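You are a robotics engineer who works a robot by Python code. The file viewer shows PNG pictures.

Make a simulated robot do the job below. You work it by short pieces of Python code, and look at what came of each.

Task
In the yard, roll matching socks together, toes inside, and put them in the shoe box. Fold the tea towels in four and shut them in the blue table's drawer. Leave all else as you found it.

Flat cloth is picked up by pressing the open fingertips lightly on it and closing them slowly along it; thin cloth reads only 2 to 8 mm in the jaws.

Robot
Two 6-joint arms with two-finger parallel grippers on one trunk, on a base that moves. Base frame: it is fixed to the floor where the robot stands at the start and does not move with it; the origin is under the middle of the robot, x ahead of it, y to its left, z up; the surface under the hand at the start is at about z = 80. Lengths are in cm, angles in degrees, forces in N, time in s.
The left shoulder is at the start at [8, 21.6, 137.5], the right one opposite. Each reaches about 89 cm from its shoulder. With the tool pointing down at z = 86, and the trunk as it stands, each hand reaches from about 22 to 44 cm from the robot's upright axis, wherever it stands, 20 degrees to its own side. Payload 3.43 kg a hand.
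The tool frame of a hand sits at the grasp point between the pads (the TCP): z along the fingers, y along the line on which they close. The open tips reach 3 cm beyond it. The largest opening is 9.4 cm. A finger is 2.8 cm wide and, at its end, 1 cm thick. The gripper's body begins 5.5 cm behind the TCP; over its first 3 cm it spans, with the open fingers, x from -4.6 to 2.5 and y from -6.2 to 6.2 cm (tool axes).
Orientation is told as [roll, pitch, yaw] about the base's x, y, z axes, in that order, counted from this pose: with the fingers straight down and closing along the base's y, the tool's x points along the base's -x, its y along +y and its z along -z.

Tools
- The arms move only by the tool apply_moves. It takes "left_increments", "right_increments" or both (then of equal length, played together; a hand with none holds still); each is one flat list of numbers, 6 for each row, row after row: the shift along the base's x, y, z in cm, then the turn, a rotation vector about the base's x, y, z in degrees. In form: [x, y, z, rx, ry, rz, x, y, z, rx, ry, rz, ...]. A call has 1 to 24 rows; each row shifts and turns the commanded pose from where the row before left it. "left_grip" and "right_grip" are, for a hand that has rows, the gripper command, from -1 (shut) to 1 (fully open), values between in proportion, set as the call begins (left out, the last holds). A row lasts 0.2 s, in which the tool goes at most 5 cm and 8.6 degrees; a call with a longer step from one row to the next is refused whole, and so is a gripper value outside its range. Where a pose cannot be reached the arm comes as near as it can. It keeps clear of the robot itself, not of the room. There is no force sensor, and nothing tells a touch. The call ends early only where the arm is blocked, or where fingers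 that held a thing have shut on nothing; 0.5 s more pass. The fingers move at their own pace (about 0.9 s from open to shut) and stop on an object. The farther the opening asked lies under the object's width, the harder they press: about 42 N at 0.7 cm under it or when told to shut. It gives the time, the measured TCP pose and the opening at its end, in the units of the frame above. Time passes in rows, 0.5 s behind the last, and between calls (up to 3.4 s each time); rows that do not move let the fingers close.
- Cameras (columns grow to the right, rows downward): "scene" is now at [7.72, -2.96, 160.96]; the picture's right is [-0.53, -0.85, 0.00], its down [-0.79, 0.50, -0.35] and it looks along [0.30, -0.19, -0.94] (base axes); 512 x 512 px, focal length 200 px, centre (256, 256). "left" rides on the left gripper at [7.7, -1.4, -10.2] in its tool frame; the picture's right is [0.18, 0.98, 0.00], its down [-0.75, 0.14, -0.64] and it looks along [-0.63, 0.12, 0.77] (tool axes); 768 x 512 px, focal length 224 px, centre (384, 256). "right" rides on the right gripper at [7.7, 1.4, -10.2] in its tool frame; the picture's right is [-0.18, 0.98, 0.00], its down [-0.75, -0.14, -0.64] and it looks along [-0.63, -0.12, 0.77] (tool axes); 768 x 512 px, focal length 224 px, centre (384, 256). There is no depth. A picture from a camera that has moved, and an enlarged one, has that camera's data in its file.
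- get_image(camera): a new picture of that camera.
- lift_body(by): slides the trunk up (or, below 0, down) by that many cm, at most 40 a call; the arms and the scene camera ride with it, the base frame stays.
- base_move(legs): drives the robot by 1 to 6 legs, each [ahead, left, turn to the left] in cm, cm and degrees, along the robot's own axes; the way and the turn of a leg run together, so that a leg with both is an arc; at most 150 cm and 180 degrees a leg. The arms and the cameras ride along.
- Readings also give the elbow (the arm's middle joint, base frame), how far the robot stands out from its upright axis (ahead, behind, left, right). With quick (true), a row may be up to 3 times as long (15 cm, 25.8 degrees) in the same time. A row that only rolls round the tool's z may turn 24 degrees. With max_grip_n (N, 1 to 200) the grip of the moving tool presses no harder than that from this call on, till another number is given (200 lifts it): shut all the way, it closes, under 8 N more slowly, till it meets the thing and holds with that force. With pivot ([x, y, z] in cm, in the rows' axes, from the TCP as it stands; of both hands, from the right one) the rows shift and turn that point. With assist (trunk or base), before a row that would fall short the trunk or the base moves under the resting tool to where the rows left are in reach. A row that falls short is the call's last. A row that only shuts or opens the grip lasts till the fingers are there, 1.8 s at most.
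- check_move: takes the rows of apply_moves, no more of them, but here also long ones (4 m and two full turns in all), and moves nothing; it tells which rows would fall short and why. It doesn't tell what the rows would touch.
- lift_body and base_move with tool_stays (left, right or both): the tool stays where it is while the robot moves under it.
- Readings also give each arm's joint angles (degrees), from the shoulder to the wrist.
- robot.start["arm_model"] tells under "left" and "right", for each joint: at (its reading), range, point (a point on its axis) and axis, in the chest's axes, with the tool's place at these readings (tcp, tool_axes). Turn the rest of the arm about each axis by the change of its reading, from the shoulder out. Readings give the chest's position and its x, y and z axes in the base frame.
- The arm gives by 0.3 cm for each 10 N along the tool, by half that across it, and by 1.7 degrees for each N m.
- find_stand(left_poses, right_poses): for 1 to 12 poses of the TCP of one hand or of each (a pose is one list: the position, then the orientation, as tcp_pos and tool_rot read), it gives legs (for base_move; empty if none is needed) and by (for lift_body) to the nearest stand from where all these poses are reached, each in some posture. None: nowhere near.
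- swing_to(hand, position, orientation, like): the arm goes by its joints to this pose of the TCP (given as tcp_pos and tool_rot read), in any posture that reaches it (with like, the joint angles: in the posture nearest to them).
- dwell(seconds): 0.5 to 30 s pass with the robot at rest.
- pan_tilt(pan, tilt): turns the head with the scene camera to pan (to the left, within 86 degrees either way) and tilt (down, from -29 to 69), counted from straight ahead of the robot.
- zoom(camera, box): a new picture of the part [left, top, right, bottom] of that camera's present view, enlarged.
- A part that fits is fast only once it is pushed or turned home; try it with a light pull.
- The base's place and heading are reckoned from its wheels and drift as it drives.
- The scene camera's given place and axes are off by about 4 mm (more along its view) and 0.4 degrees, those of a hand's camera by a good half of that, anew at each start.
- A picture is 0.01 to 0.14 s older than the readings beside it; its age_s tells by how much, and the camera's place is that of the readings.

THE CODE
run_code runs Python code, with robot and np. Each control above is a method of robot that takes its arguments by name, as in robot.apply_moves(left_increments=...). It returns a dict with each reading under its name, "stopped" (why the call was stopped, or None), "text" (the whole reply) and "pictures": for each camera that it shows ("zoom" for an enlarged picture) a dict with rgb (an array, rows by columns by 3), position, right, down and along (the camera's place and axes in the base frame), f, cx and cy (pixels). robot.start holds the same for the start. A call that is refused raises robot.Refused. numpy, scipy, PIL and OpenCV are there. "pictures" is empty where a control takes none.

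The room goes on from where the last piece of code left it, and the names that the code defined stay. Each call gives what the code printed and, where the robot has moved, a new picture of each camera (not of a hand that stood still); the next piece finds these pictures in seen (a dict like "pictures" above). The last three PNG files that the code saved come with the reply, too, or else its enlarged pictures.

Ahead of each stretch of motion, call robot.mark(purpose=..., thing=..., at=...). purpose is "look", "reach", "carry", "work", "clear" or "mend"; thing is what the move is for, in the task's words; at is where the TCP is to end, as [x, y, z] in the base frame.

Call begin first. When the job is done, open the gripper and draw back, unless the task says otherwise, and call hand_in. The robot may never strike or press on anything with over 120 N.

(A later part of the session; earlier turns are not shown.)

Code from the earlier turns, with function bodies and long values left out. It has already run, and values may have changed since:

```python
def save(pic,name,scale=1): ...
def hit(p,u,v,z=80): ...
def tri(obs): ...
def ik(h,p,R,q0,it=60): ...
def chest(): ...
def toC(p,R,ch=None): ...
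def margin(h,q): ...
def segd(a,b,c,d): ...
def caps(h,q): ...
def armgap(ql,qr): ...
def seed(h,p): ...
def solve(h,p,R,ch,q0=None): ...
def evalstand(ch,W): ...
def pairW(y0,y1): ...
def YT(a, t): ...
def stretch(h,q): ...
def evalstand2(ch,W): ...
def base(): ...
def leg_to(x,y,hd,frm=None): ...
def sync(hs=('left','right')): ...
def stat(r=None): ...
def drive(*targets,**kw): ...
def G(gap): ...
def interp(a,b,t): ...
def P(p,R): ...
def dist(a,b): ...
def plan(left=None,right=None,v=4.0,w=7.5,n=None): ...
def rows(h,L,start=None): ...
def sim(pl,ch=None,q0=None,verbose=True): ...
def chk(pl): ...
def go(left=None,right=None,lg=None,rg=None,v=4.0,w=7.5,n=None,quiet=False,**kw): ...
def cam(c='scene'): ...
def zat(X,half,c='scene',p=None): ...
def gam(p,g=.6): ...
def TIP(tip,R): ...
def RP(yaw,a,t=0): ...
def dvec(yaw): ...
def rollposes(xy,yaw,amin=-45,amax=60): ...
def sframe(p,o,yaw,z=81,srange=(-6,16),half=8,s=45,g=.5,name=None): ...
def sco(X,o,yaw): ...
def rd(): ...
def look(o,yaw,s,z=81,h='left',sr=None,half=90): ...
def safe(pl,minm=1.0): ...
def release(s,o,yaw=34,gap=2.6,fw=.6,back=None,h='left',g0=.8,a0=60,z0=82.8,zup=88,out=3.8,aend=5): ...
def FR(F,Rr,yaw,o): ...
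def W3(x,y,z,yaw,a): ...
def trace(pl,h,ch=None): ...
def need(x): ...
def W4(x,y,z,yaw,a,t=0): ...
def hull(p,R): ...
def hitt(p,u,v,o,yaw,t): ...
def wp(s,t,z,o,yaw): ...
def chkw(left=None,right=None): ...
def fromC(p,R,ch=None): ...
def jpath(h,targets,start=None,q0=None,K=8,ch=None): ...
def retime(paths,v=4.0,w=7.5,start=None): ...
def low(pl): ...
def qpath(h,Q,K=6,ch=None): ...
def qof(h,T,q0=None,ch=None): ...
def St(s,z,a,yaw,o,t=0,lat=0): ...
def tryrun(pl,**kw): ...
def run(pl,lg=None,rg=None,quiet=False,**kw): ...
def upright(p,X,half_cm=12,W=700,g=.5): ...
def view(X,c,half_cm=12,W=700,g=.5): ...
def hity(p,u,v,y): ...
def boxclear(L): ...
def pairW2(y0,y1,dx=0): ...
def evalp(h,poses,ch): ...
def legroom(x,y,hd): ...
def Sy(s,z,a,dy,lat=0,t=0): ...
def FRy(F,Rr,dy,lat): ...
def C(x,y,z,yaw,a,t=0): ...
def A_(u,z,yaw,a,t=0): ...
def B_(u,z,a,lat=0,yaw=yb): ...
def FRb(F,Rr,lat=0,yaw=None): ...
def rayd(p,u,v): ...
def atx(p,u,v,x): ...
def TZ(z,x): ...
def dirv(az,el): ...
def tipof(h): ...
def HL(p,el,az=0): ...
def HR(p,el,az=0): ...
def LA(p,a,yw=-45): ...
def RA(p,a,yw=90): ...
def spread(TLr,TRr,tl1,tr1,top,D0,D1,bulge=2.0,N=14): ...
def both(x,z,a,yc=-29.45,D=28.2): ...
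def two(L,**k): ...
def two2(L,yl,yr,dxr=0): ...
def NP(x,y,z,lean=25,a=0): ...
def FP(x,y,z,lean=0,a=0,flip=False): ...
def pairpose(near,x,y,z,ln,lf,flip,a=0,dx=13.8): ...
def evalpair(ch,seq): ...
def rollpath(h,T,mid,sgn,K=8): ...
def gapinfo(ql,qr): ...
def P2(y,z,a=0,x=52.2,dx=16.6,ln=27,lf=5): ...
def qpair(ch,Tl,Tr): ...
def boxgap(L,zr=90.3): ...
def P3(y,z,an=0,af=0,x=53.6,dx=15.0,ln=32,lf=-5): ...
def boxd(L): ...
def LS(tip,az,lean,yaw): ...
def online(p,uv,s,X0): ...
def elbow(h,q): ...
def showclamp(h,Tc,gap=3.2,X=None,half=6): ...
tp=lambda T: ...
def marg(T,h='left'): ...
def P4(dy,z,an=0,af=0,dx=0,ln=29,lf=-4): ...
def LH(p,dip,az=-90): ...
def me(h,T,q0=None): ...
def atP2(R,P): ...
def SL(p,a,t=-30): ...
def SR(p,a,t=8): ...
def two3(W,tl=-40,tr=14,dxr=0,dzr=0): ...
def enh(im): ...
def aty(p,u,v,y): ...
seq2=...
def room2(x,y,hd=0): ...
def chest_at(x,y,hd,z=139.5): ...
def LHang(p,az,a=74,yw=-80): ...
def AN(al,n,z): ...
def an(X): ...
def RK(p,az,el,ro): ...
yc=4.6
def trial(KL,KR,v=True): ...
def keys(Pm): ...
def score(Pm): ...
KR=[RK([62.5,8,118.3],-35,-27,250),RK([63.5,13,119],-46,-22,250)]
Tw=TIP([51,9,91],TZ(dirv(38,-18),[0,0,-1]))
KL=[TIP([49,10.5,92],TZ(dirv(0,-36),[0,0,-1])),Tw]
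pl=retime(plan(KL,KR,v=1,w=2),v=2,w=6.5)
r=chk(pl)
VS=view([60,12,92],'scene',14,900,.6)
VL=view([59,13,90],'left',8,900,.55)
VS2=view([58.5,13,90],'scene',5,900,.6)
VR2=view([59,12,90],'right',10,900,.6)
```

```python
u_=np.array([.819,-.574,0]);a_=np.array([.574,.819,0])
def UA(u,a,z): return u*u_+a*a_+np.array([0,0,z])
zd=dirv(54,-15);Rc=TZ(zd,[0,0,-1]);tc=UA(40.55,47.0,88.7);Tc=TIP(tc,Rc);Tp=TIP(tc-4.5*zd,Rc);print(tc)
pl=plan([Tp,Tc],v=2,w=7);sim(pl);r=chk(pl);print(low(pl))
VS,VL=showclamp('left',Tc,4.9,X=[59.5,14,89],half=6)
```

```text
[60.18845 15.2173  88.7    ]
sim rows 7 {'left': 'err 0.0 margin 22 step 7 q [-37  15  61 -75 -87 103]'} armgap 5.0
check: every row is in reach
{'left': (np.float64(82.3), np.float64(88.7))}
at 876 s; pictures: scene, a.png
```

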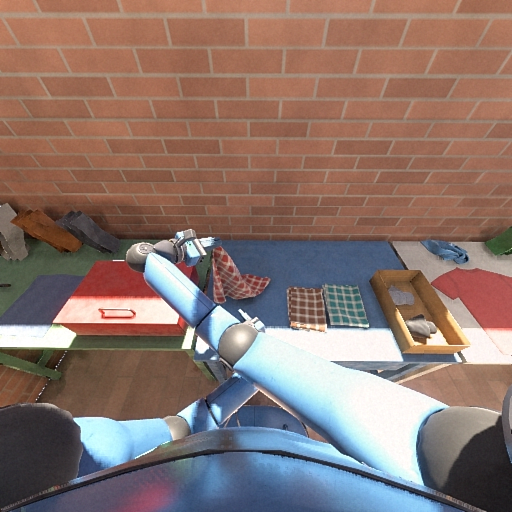

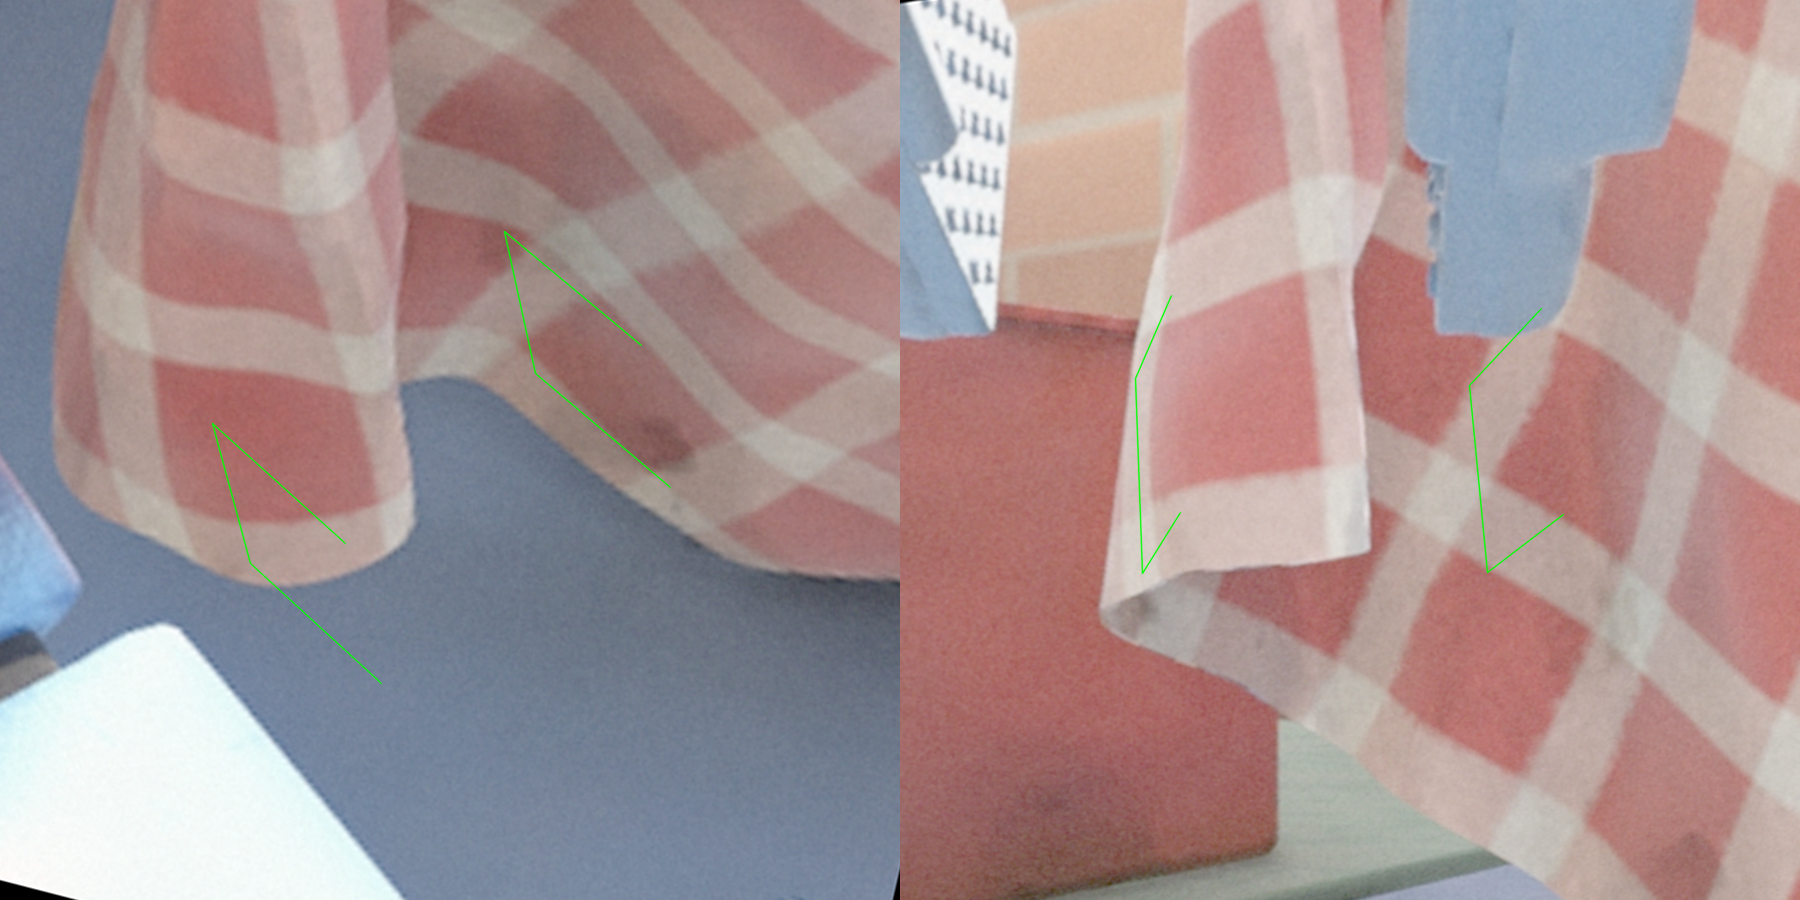

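```python
tc=UA(40.4,47.0,88.7);Tc=TIP(tc,Rc);Tp=TIP(tc-4.5*zd,Rc)
robot.mark(purpose='reach',thing='red tea towel',at=[float(x) for x in Tc[0]])
run(plan([Tp,Tc],v=[2.5,1.5],w=7),lg=5.2)
VS,VL=showclamp('left',Tc,5.2,X=[59.5,14,89],half=5)
```

```text
t=877.5 base [3.88, 1.08, -0.2] chestz 139.5
 l [58.32, 12.74, 89.49] [-0.3, -74.9, 54.3] gap 5.24 q [-37, 15, 62, -75, -88, 103]
 r [61.52, 14.95, 120.1] [-39.8, 60.4, 90.0] gap 0.18 q [-54, 50, 62, -72, -107, -88]
at 879 s; pictures: scene, left, a.png
```

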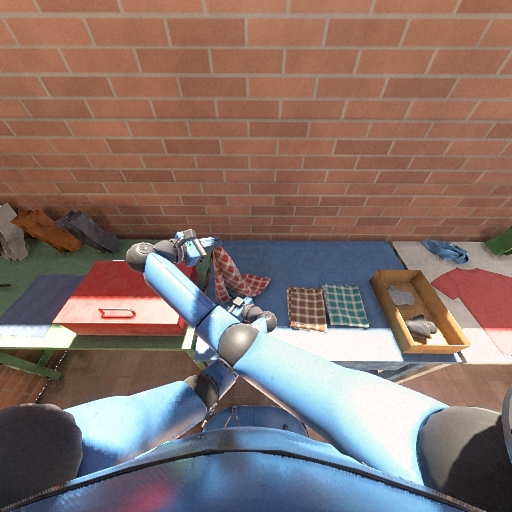

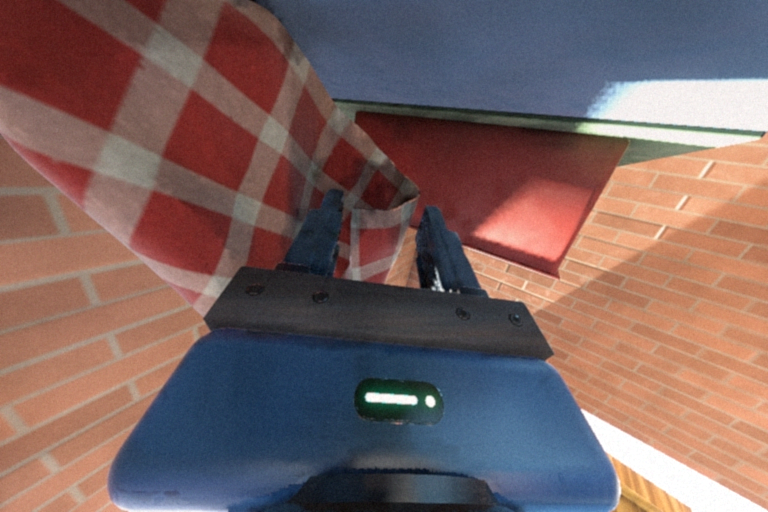

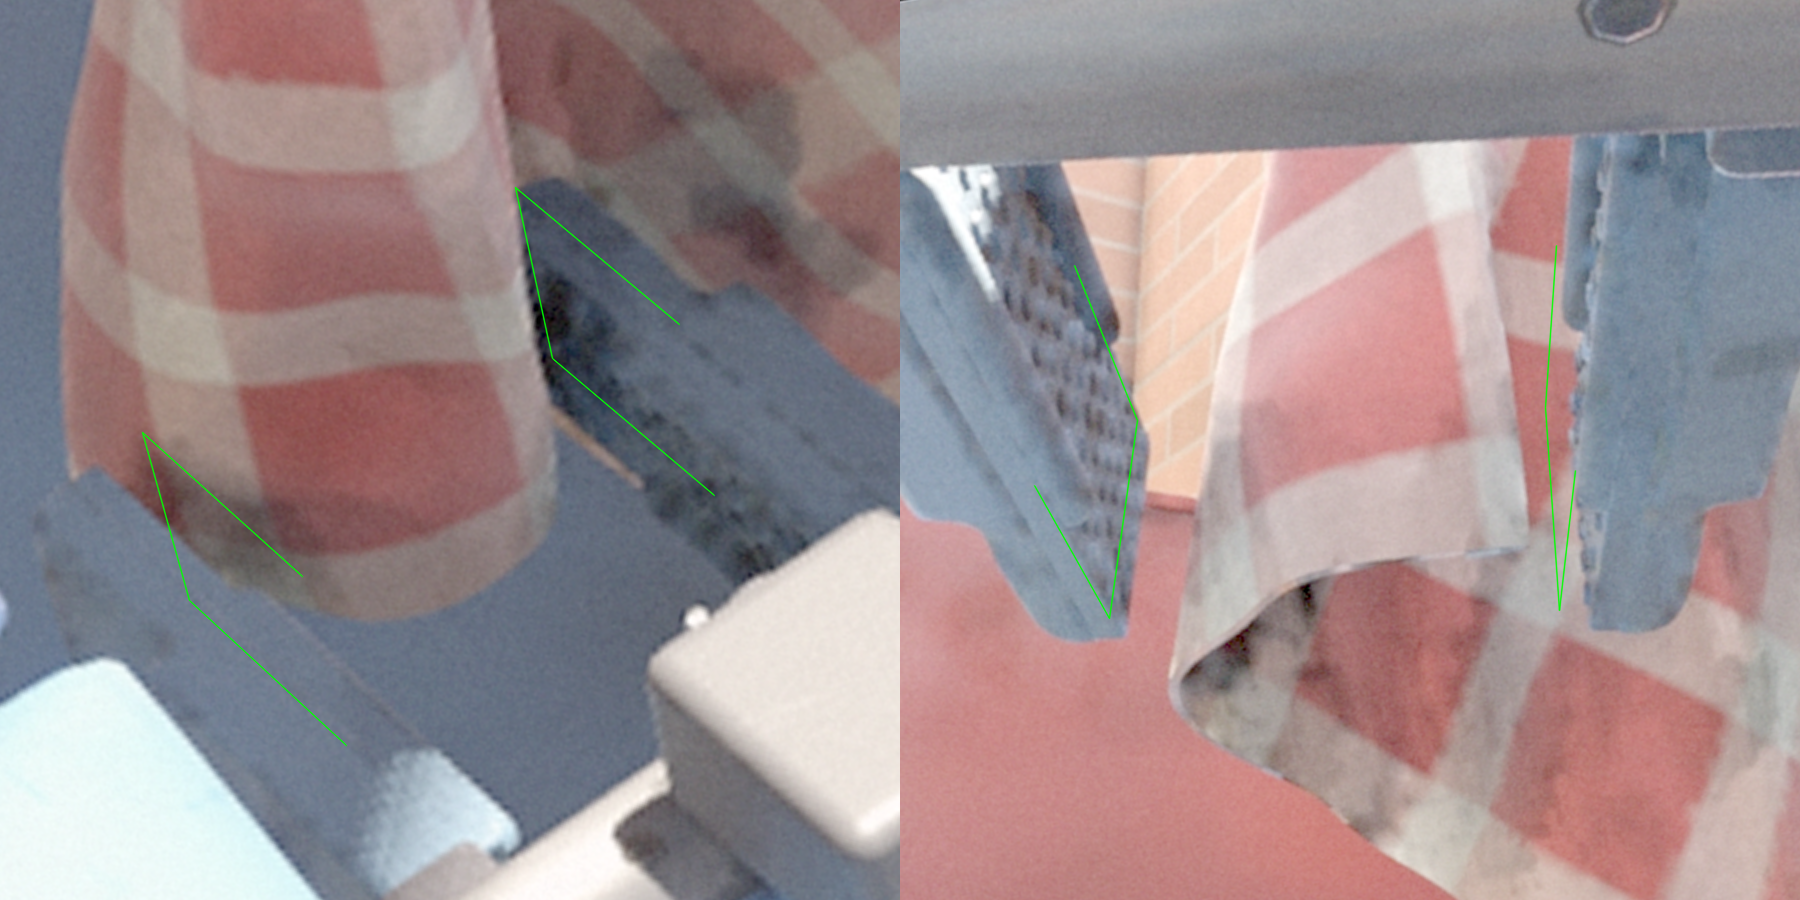

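```python
Tc=TIP(UA(40.1,47.3,88.7),Rc)
go(left=[Tc],lg=2.6,n=[2],quiet=True)
VS0=view([59.5,14.5,89],'scene',4,600,.6)
go(left=[Tc],lg=0,n=[3])
VS=view([59.5,14.5,89],'scene',4,600,.6);VL=view([59.8,15,88.5],'left',4,600,.55);save(np.hstack([VS0['rgb'],VS['rgb'],VL['rgb']]),'a.png')
```

```text
t=881.0 base [3.88, 1.08, -0.2] chestz 139.5
 l [58.23, 13.09, 89.44] [-0.2, -74.9, 54.1] gap 0.64 q [-37, 15, 63, -75, -87, 103]
 r [61.51, 14.96, 120.11] [-39.8, 60.4, 90.0] gap 0.18 q [-54, 50, 62, -72, -107, -88]
at 883 s; pictures: scene, left, a.png
```

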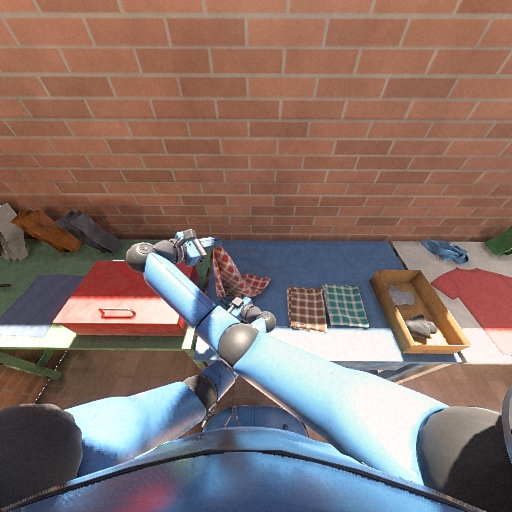

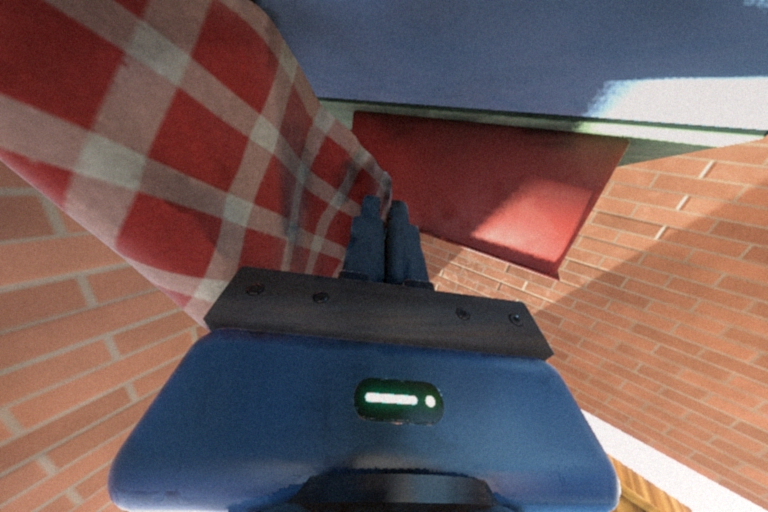

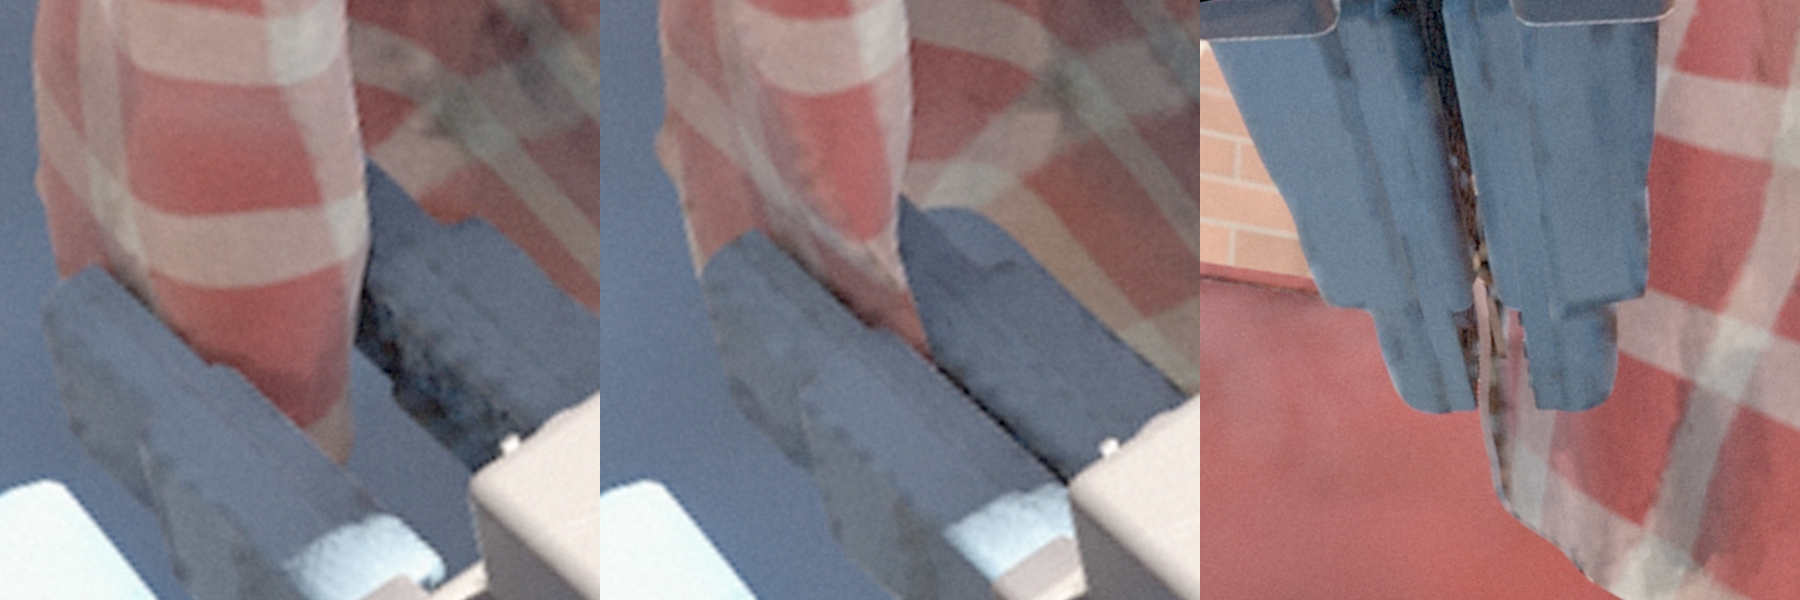

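```python
ch=chest();print(np.linalg.norm(tipof('left')-tipof('right')))
KL=[RK([60,16.5,96.5],35,-15,85),RK([61,18.5,107],15,-20,60),RK([64,19,115.5],4,-27,28),LA([66.6,yc+14.2,124],58,-90)]
KR=[RK([64.5,7.5,124],-35,-22,245),RK([66,-1.5,127.5],-18,-26,225),RK([66.6,-7.3,127.5],-5,-30,200),RA([66.6,yc-14.6,127],58,90)]
pl,g=trial(KL,KR);r=chk(pl)
```

```text
30.623534023688382
sim rows 16 {'left': 'err 0.0 margin 14 step 16 q [  -7   26  132   -6 -100  -87]', 'right': 'err 0.0 margin 11 step 12 q [ -17   32  129  -14 -104  -84]'} armgap 3.9
[29.9 29.5 29.  28.6 28.4 28.5 28.9 28.8 28.5 28.5 28.6 29.  28.7 28.6
 28.6 29. ]
check: every row is in reach
at 888 s; pictures: scene
```

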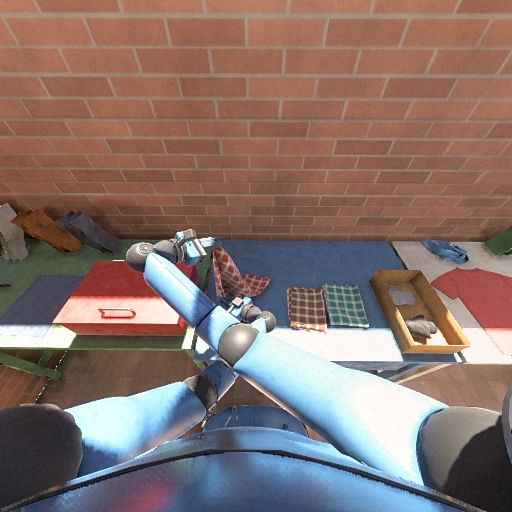

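```python
robot.mark(purpose='work',thing='red tea towel',at=[float(x) for x in pl['left'][-1][0]])
run(pl)
```

```text
t=893.0 base [3.88, 1.08, -0.2] chestz 139.5
 l [63.99, 18.56, 125.61] [57.9, -0.2, -90.0] gap 0.64 q [-7, 26, 132, -6, -100, -87]
 r [63.98, -10.13, 128.63] [-57.8, -0.2, 90.1] gap 0.18 q [-16, 32, 130, -14, -104, -84]
at 893 s; pictures: scene, right, left
```

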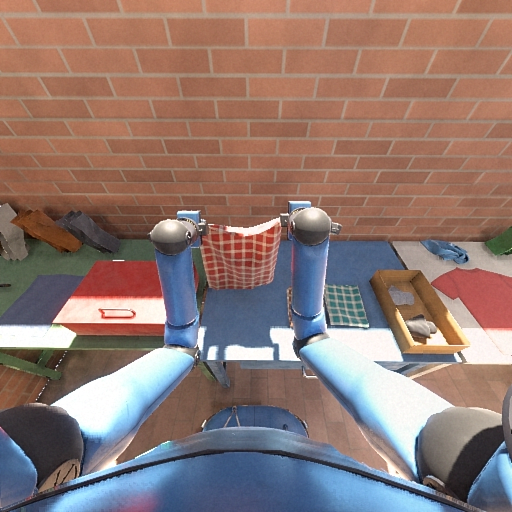

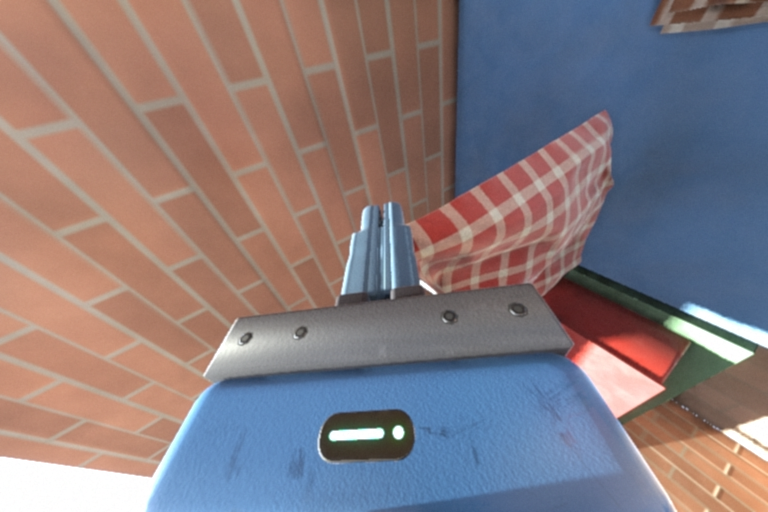

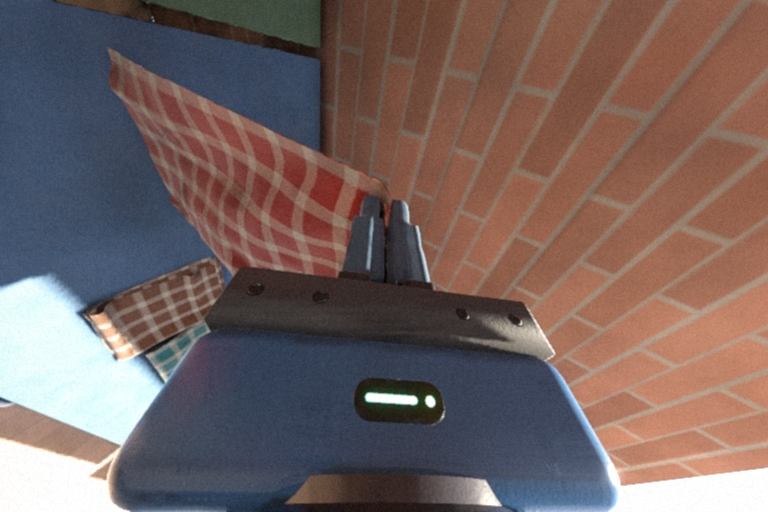

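```python
V=view([66,yc,108],'scene',26,1000,.6);save(V['rgb'],'a.png')
A=view(tipof('left'),'left',6,700,.5);B=view(tipof('right'),'right',6,700,.5);save(np.hstack([A['rgb'],B['rgb']]),'b.png')
```

```text
at 899 s; pictures: a.png, b.png
```

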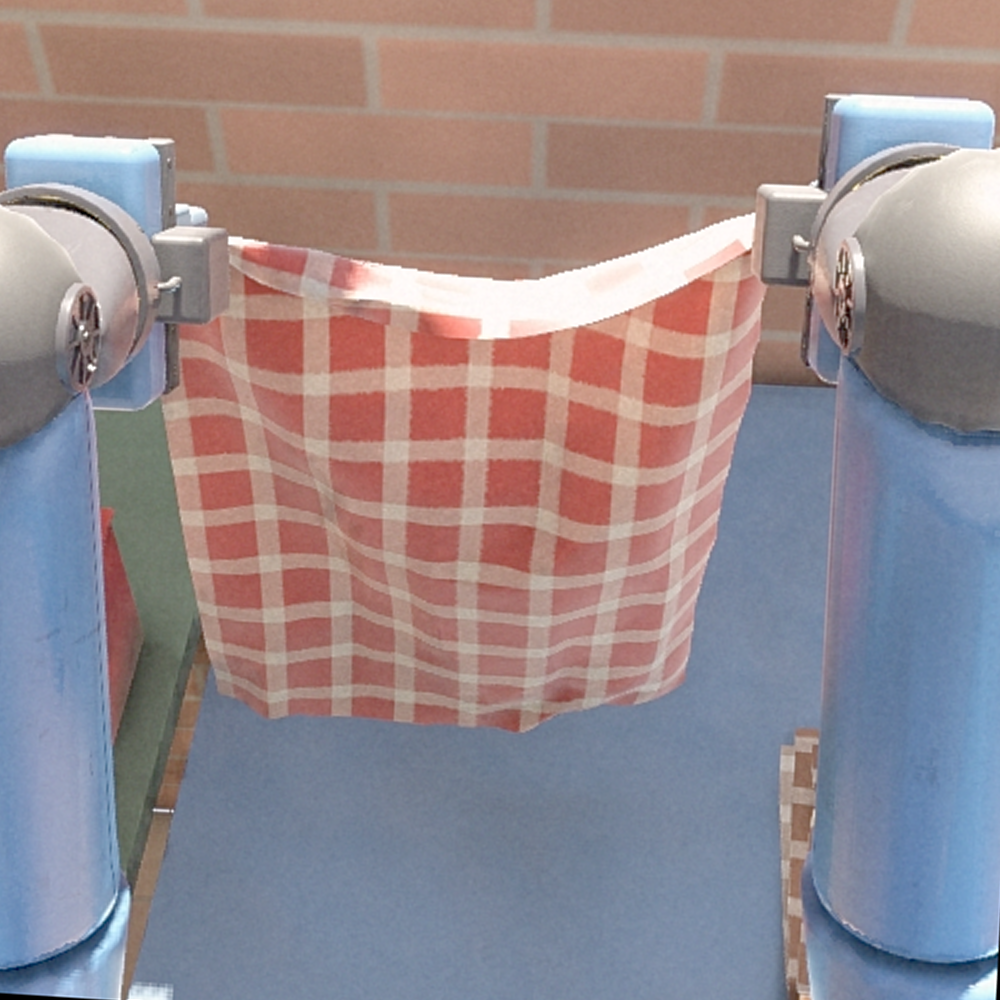

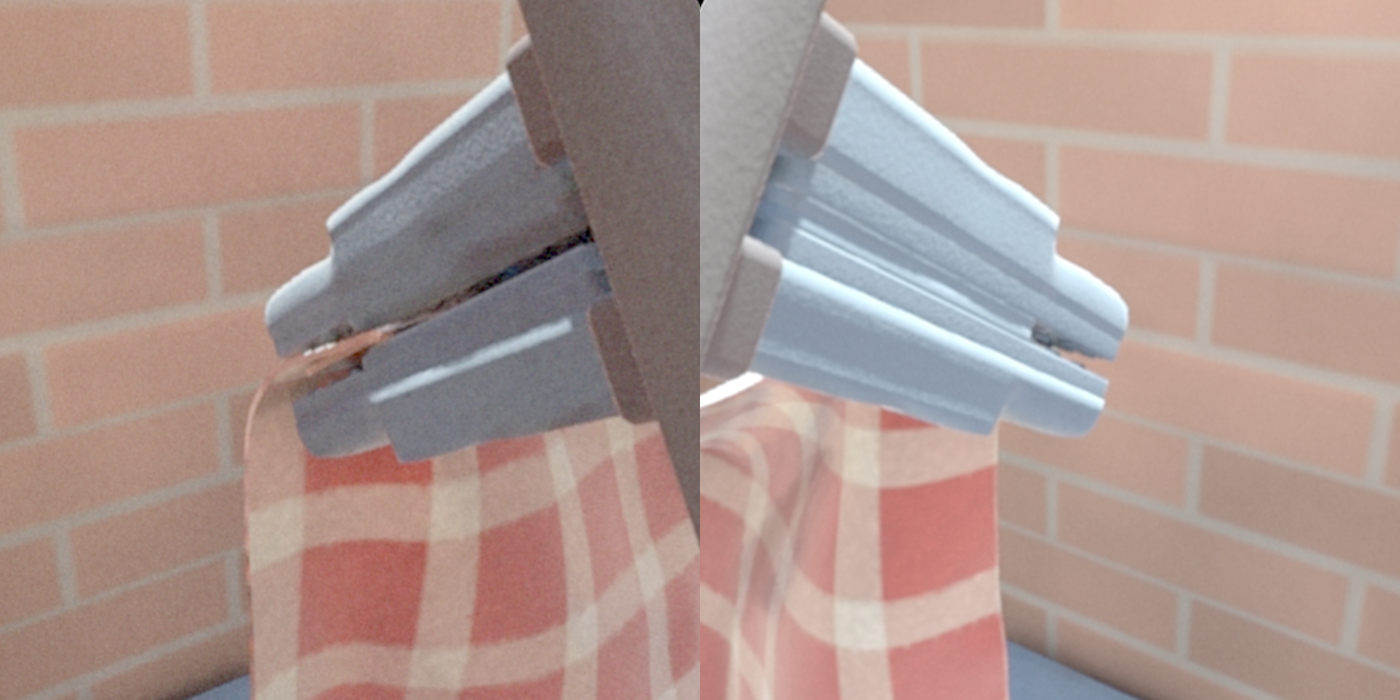

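```python
pl_=cam('left');pr_=cam('right')
A=view([67,20,84],'left',10,700,.55);B=view([67,-8,84],'right',10,700,.55);V=view([66,yc,95],'scene',22,1400,.6);save(np.vstack([np.hstack([A['rgb'],B['rgb']]),V['rgb'][200:1100]]),'a.png')
```

```text
at 907 s; pictures: a.png
```

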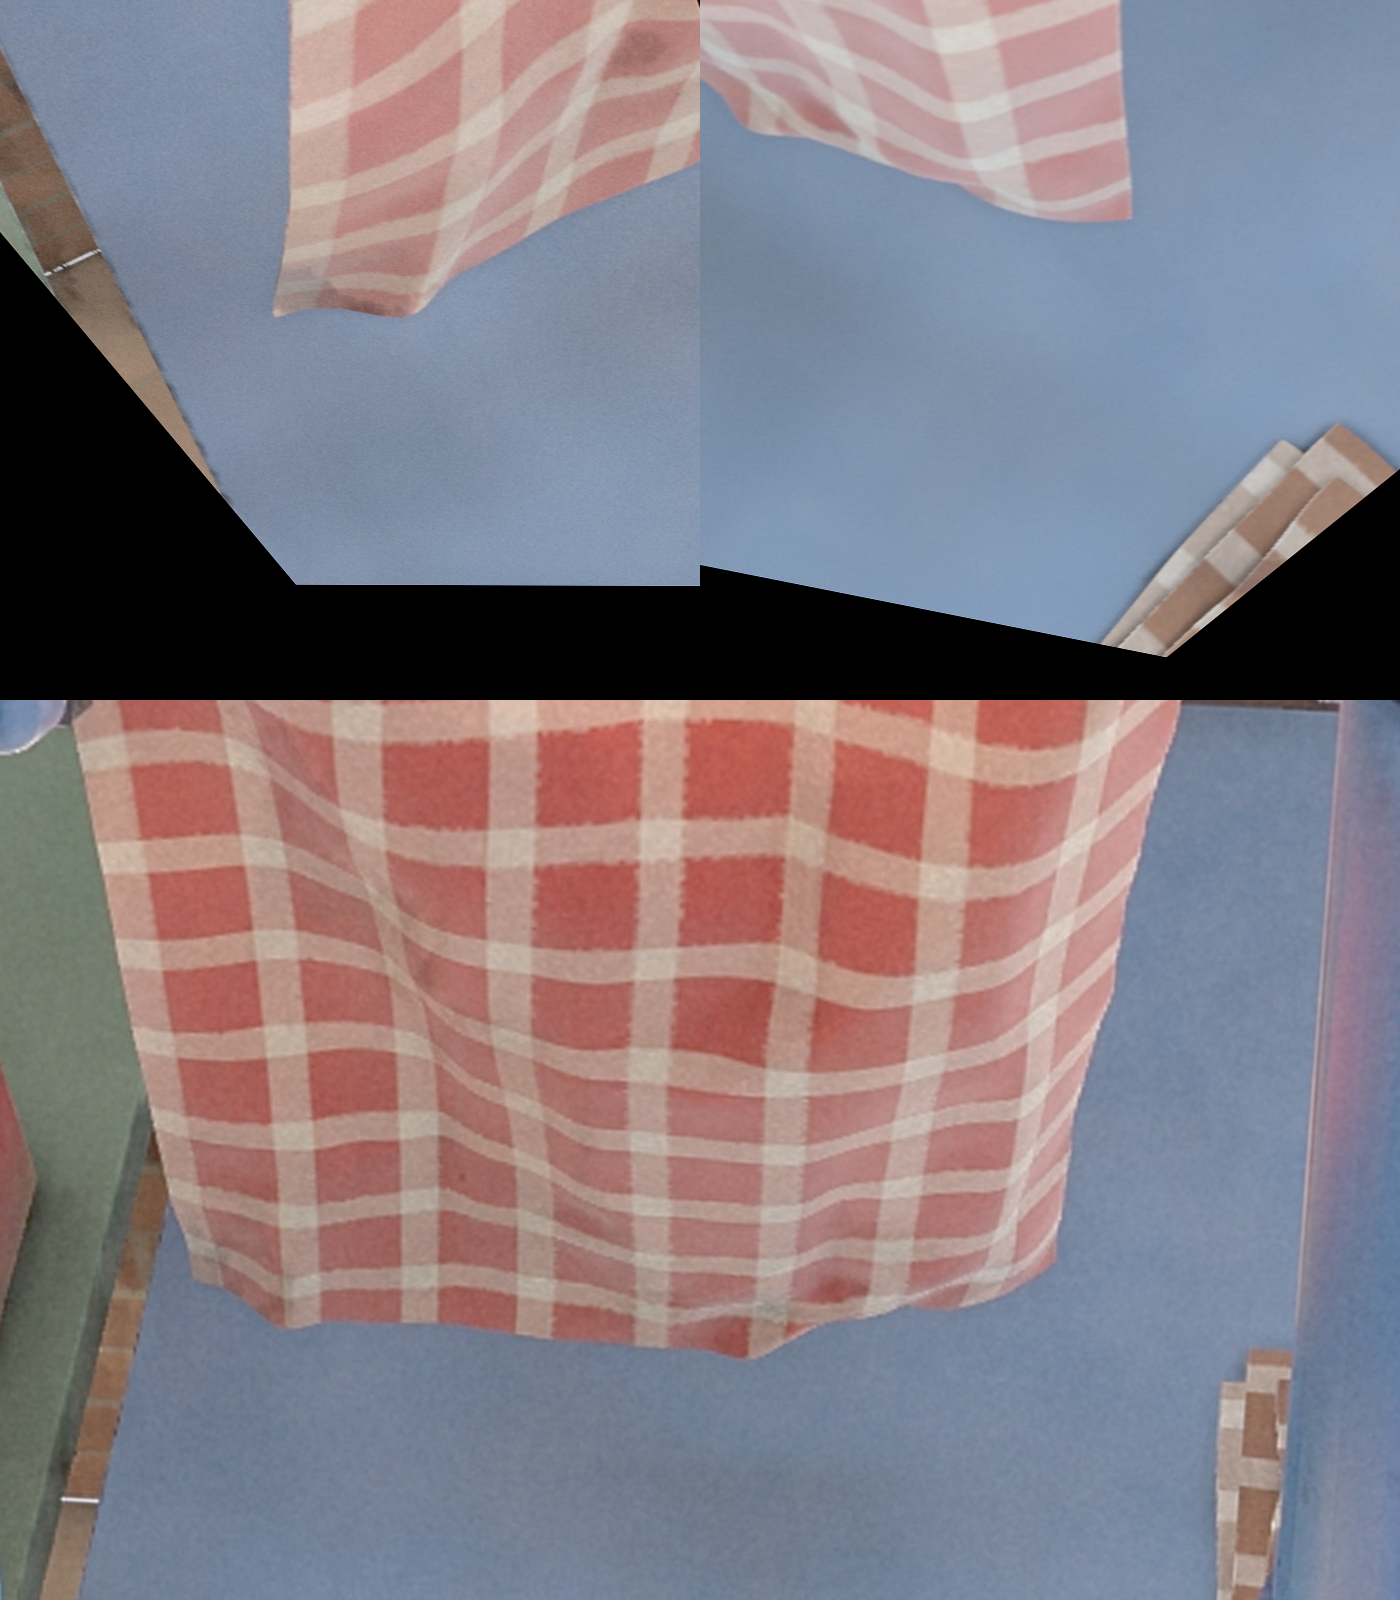

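```python
XL,e1=tri([(V,194,779),(A,273,317)]);XR,e2=tri([(V,1056,763),(B,432,219)]);print(XL.round(1),e1,XR.round(1),e2)
print(np.linalg.norm(XL-tipof('left')).round(1),np.linalg.norm(XR-tipof('right')).round(1))
print('brown corner',hit(B,583,440,80.3).round(1),hit(V,1222,882,80.3).round(1))
```

```text
[67.8 22.  86.6] [0.31, 0.31] [71.2 -7.6 85.1] [0.02, 0.02]
37.6 42.2
brown corner [ 70.1 -14.6  80.3] [ 69.7 -14.1  80.3]
at 907 s; pictures: none, as the robot has not moved
```

```python
yl,yr=19.1,-11.1;ch=chest()
WR=[(71,124.6,60),(67.3,121.5,63),(62,119.3,66),(57.4,114.4,63),(52,107.3,45),(44.4,100.2,24)]
OFF=[(0,-4.4),(0,-4.4),(.3,-4.4),(.5,-4.4),(.7,-4.3),(.8,-4.3)]
L_=[LA([x+o[0],yl,z+o[1]],a,-90) for (x,z,a),o in zip(WR,OFF)];R_=[RA([x,yr,z],a,90) for x,z,a in WR]
pl=retime(plan(L_,R_,v=1,w=2),v=3.0,w=7.5);sim(pl);r=chk(pl)
if 'every row' in r['text']:
    robot.mark(purpose='work',thing='red tea towel',at=[float(x) for x in pl['left'][-1][0]])
    run(pl)
    V=view([58,yc,84],'scene',24,1000,.6);save(V['rgb'],'a.png')
```

```text
sim rows 14 {'left': 'err 0.0 margin 8 step 7 q [ -9 -14 136  -4 -99 -82]', 'right': 'err 0.0 margin 5 step 6 q [ -22   -8  140   -9 -109  -73]'} armgap 19.7
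check: every row is in reach
t=914.8 base [3.88, 1.08, -0.2] chestz 139.5
 l [43.87, 18.8, 98.67] [24.0, 0.0, -90.0] gap 0.64 q [-10, -14, 136, -4, -99, -82]
 r [43.09, -11.15, 102.95] [-24.0, -0.3, 89.7] gap 0.18 q [-22, -8, 140, -9, -109, -72]
at 916 s; pictures: scene, right, left, a.png
```

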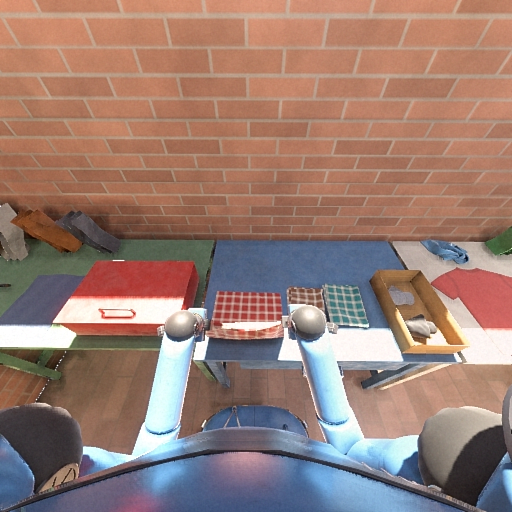

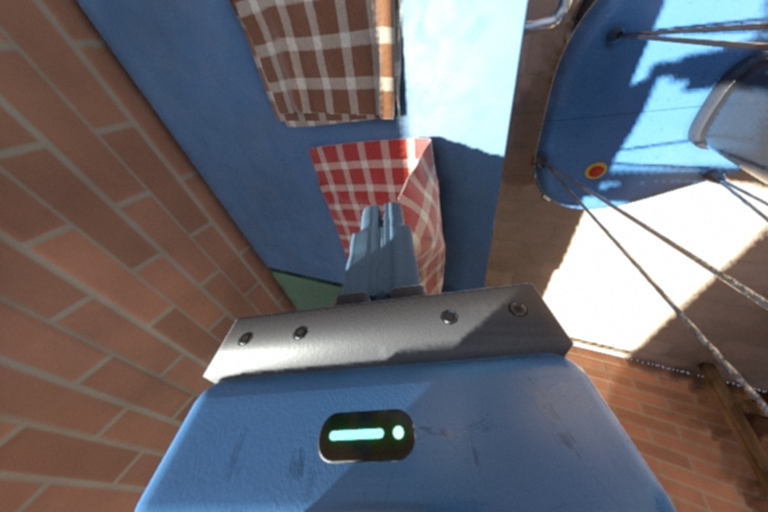

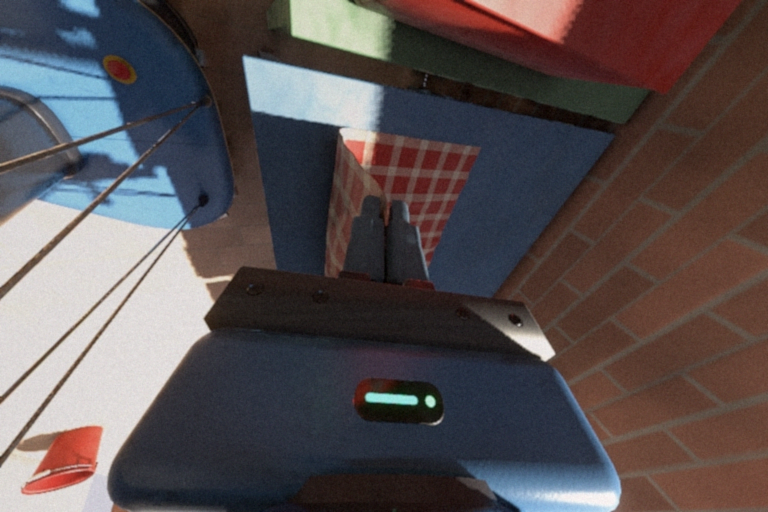

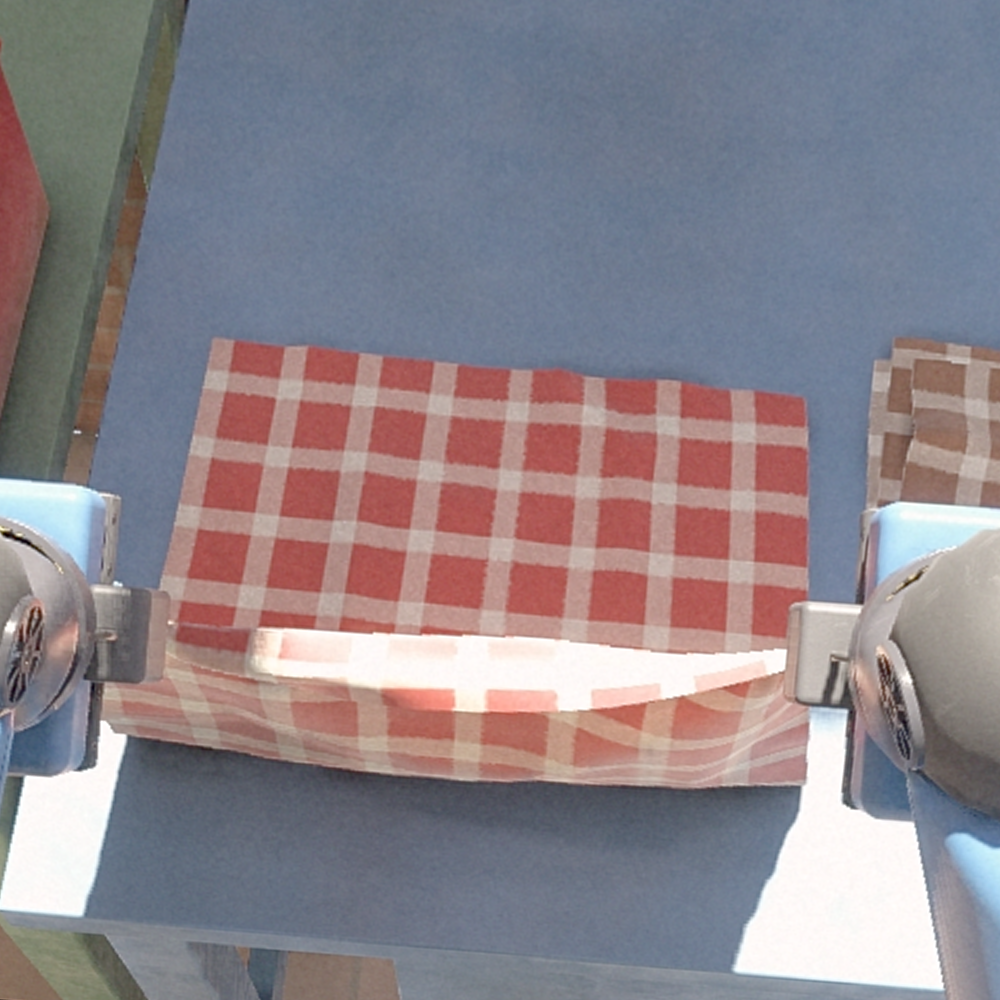

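```python
print('scene',hit(V,213,338,80.2).round(2),hit(V,807,397,80.2).round(2))
print(hit(seen['left'],480,148,80.2).round(2),hit(seen['right'],309,148,80.2).round(2),tipof('left'),tipof('right'))
print('fold base',hit(seen['left'],345,128,80.3).round(1),hit(seen['right'],428,138,80.3).round(1))
print('leg room',[(x,y,room) for x,y,room in[(x,y,legroom(x,y+1.3,0)) for x,y in((6,1),(7,1),(8,1),(7,3),(8,3),(8,-1),(9,-3))]])
A=view(tipof('left'),'left',6,700,.5);B=view(tipof('right'),'right',6,700,.5);save(np.hstack([A['rgb'],B['rgb']]),'b.png')
```

```text
scene [68.42 20.55 80.2 ] [ 67.24 -10.6   80.2 ]
[68.16 20.03 80.2 ] [ 67.34 -11.13  80.2 ] [45.2 19.1 95.9] [ 44.4 -11.1 100.2]
fold base [46.8 20.7 80.3] [ 46.8 -10.9  80.3]
leg room [(6, 1, np.float64(6.0)), (7, 1, np.float64(5.0)), (8, 1, np.float64(4.0)), (7, 3, np.float64(4.6)), (8, 3, np.float64(3.6)), (8, -1, np.float64(4.4)), (9, -3, np.float64(3.9))]
at 917 s; pictures: b.png
```

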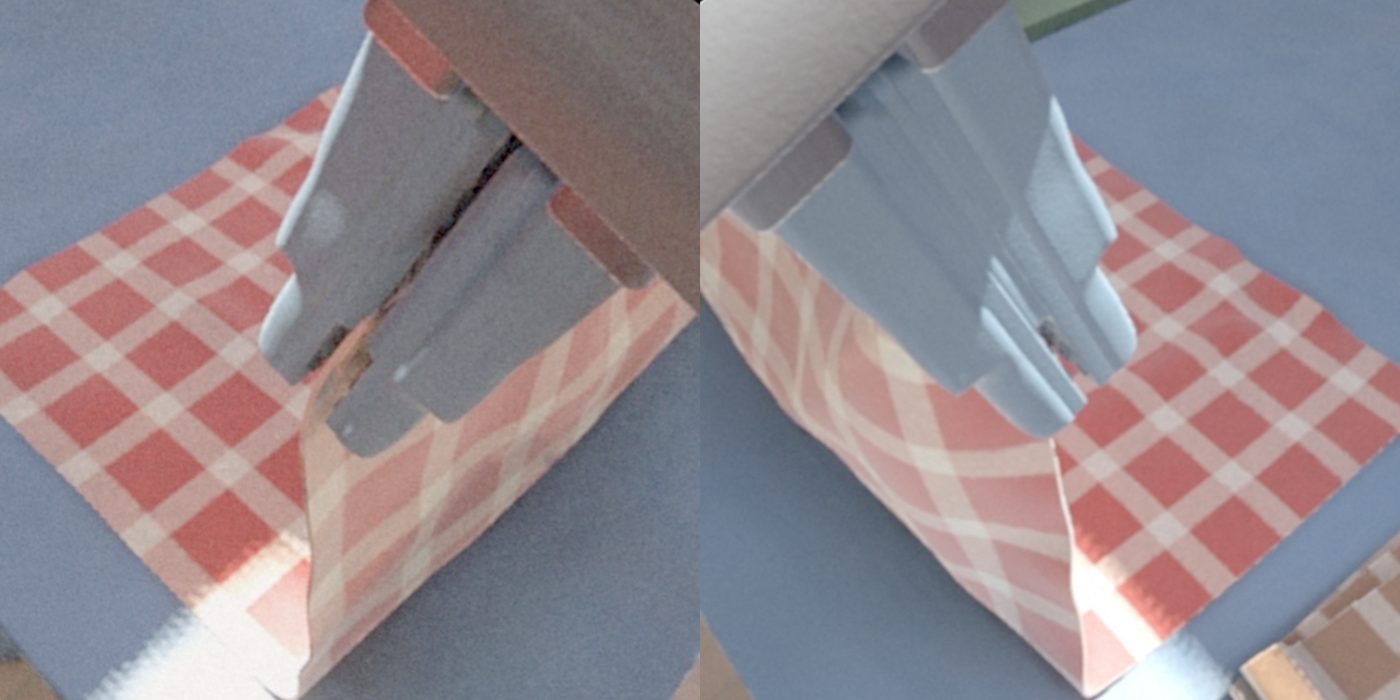

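```python
xn,yn,xf,yf=49.1,5.0,64.6,5.0
seqall=[(0,82.6),(0,79.75),(0,85,7,-4),(.8,90,14,-7,0,31,-4),(1.8,94.8,20,-9,.5,33,-5)]+seq2+[(-17.3,82.1,6,4,0,27,-10),(-17.5,86,3,0,0,27,-8)]
for st in((7,1.1,0,139.5),(7,1.1,0,135),(7,1.1,0,132),(7,3,0,135),(6.5,1.1,0,134)):
    c2=chest_at(*st);S_=[P4(*s) for s in seqall];print(st)
    q0={'left':np.array([-24,21,74,-2,-92,-156.]),'right':np.array([-51,-9,107,-23,-80,52.])}
    out={h:[] for h in q0};gm=99;Q=dict(q0);worst={h:[0,99] for h in q0}
    for s in S_:
        for h,T in zip(('left','right'),s):
            q,e=ik(h,*toC(*T,c2),Q[h],80);Q[h]=q;worst[h]=[max(worst[h][0],e),min(worst[h][1],margin(h,q).min())];out[h].append((int(q[2]),int(q[4])))
        gm=min(gm,armgap(Q['left'],Q['right']))
    print('  ',{h:np.round(w,1) for h,w in worst.items()},round(gm,1),out['left'])
    ch=c2;print('  fold end',me('right',RA([65.9,-11.7,81.6],-22,90)),me('left',LA([62,19,81.6],-22,-90)),me('left',LA([69,19,82],-10,-90)))
ch=chest()
```

```text
(7, 1.1, 0, 139.5)
   {'left': array([0. , 5.8]), 'right': array([ 0., 24.])} -0.1 [(67, -88), (60, -83), (73, -92), (82, -100), (88, -107), (90, -107), (87, -104), (82, -101), (76, -98), (66, -92), (49, -84), (25, -71), (31, -71), (47, -81)]
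  fold end (1.6, array([ -8.,  49.,  20.,   3., -91., -82.])) (0.0, array([  -4.,   38.,   41.,    1., -101.,  -86.])) (0.0, array([ -4.,  44.,  33.,   1., -87., -86.]))
(7, 1.1, 0, 135)
   {'left': array([0. , 0.8]), 'right': array([ 0. , 18.3])} -1.0 [(75, -96), (70, -91), (80, -100), (87, -107), (93, -113), (94, -114), (92, -111), (87, -109), (82, -105), (73, -100), (59, -92), (44, -84), (47, -83), (57, -90)]
  fold end (0.0, array([ -8.,  50.,  27.,   3., -98., -82.])) (0.0, array([  -4.,   35.,   54.,    2., -111.,  -86.])) (0.0, array([ -4.,  40.,  48.,   1., -98., -86.]))
(7, 1.1, 0, 132)
   {'left': array([1.9, 0. ]), 'right': array([ 0. , 14.4])} -1.3 [(79, -101), (75, -97), (84, -104), (90, -112), (95, -115), (97, -115), (94, -115), (90, -113), (85, -110), (77, -104), (64, -97), (51, -90), (54, -88), (61, -95)]
  fold end (0.0, array([  -8.,   46.,   39.,    3., -107.,  -81.])) (1.0, array([  -4.,   35.,   60.,    2., -115.,  -86.])) (0.0, array([  -4.,   40.,   55.,    1., -104.,  -86.]))
(7, 3, 0, 135)
   {'left': array([0. , 1.4]), 'right': array([ 0. , 16.3])} -0.1 [(73, -96), (68, -91), (78, -99), (86, -106), (92, -113), (93, -113), (90, -111), (86, -108), (80, -104), (70, -99), (54, -91), (36, -81), (40, -80), (51, -88)]
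  fold end (0.0, array([  -7.,   48.,   29.,    3., -100.,  -83.])) (0.0, array([  -6.,   36.,   53.,    2., -111.,  -84.])) (0.0, array([ -6.,  41.,  47.,   1., -98., -84.]))
(6.5, 1.1, 0, 134)
   {'left': array([0.1, 0. ]), 'right': array([ 0. , 17.6])} -1.2 [(75, -98), (70, -93), (80, -101), (87, -108), (92, -114), (94, -115), (91, -112), (87, -110), (82, -106), (73, -101), (59, -93), (45, -85), (47, -84), (57, -91)]
  fold end (0.0, array([ -8.,  51.,  27.,   3., -99., -82.])) (0.0, array([  -4.,   36.,   54.,    2., -112.,  -86.])) (0.0, array([ -4.,  41.,  48.,   1., -99., -86.]))
at 917 s; pictures: none, as the robot has not moved
```

```python
yl,yr=19.2,-11.65;xl,xr=68.3,67.3
robot.mark(purpose='work',thing='red tea towel',at=[xr-1.7,yr,84.4])
b=base();drive((7.2,b[1],0));ch=chest()
L_=[LA([x,yl,z],a,-90) for x,z,a in[(52,91.3,10),(55.8,87,0),(60.2,83.3,-16),(62,82.1,-20),(62.5,81.6,-22)]]
R_=[RA([xr+x,yr,z],a,90) for x,z,a in[(-14.8,94.5,13),(-9.6,88.4,2),(-4,83.6,-8),(-2.3,82,-11),(-1.7,81.4,-12)]]
pl=retime(plan(L_,R_,v=.5,w=1),v=2.8,w=7);sim(pl);r=chk(pl)
if 'every row' in r['text']:
    run(pl)
    V=view([57,yc,80],'scene',20,1000,.6);save(V['rgb'],'a.png')
    A=view([65,19.5,80.5],'left',6,800,.5);B=view([66,-11,80.5],'right',5,800,.5);save(np.hstack([A['rgb'],B['rgb']]),'b.png')
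```

```text
t=918.9 base [7.67, 1.53, 0.2] chestz 139.5
 l [47.35, 18.97, 98.6] [23.9, -0.1, -89.7] gap 0.64 q [-10, -14, 136, -4, -99, -82]
 r [46.7, -10.99, 102.88] [-23.9, -0.3, 90.0] gap 0.18 q [-22, -8, 140, -9, -110, -72]
sim rows 10 {'left': 'err 0.0 margin 6 step 22 q [  -4   38   40    1 -100  -86]', 'right': 'err 0.0 margin 5 step 17 q [ -9  36  46   2 -94 -81]'} armgap 20.3
check: every row is in reach
t=922.1 base [7.62, 1.53, 0.2] chestz 139.5
 l [63.4, 19.18, 84.45] [-22.0, 0.0, -90.3] gap 0.64 q [-4, 38, 40, 1, -100, -86]
 r [66.01, -11.67, 84.47] [11.7, 0.2, 90.0] gap 0.18 q [-9, 36, 46, 2, -94, -81]
at 922 s; pictures: scene, right, left, a.png, b.png
```

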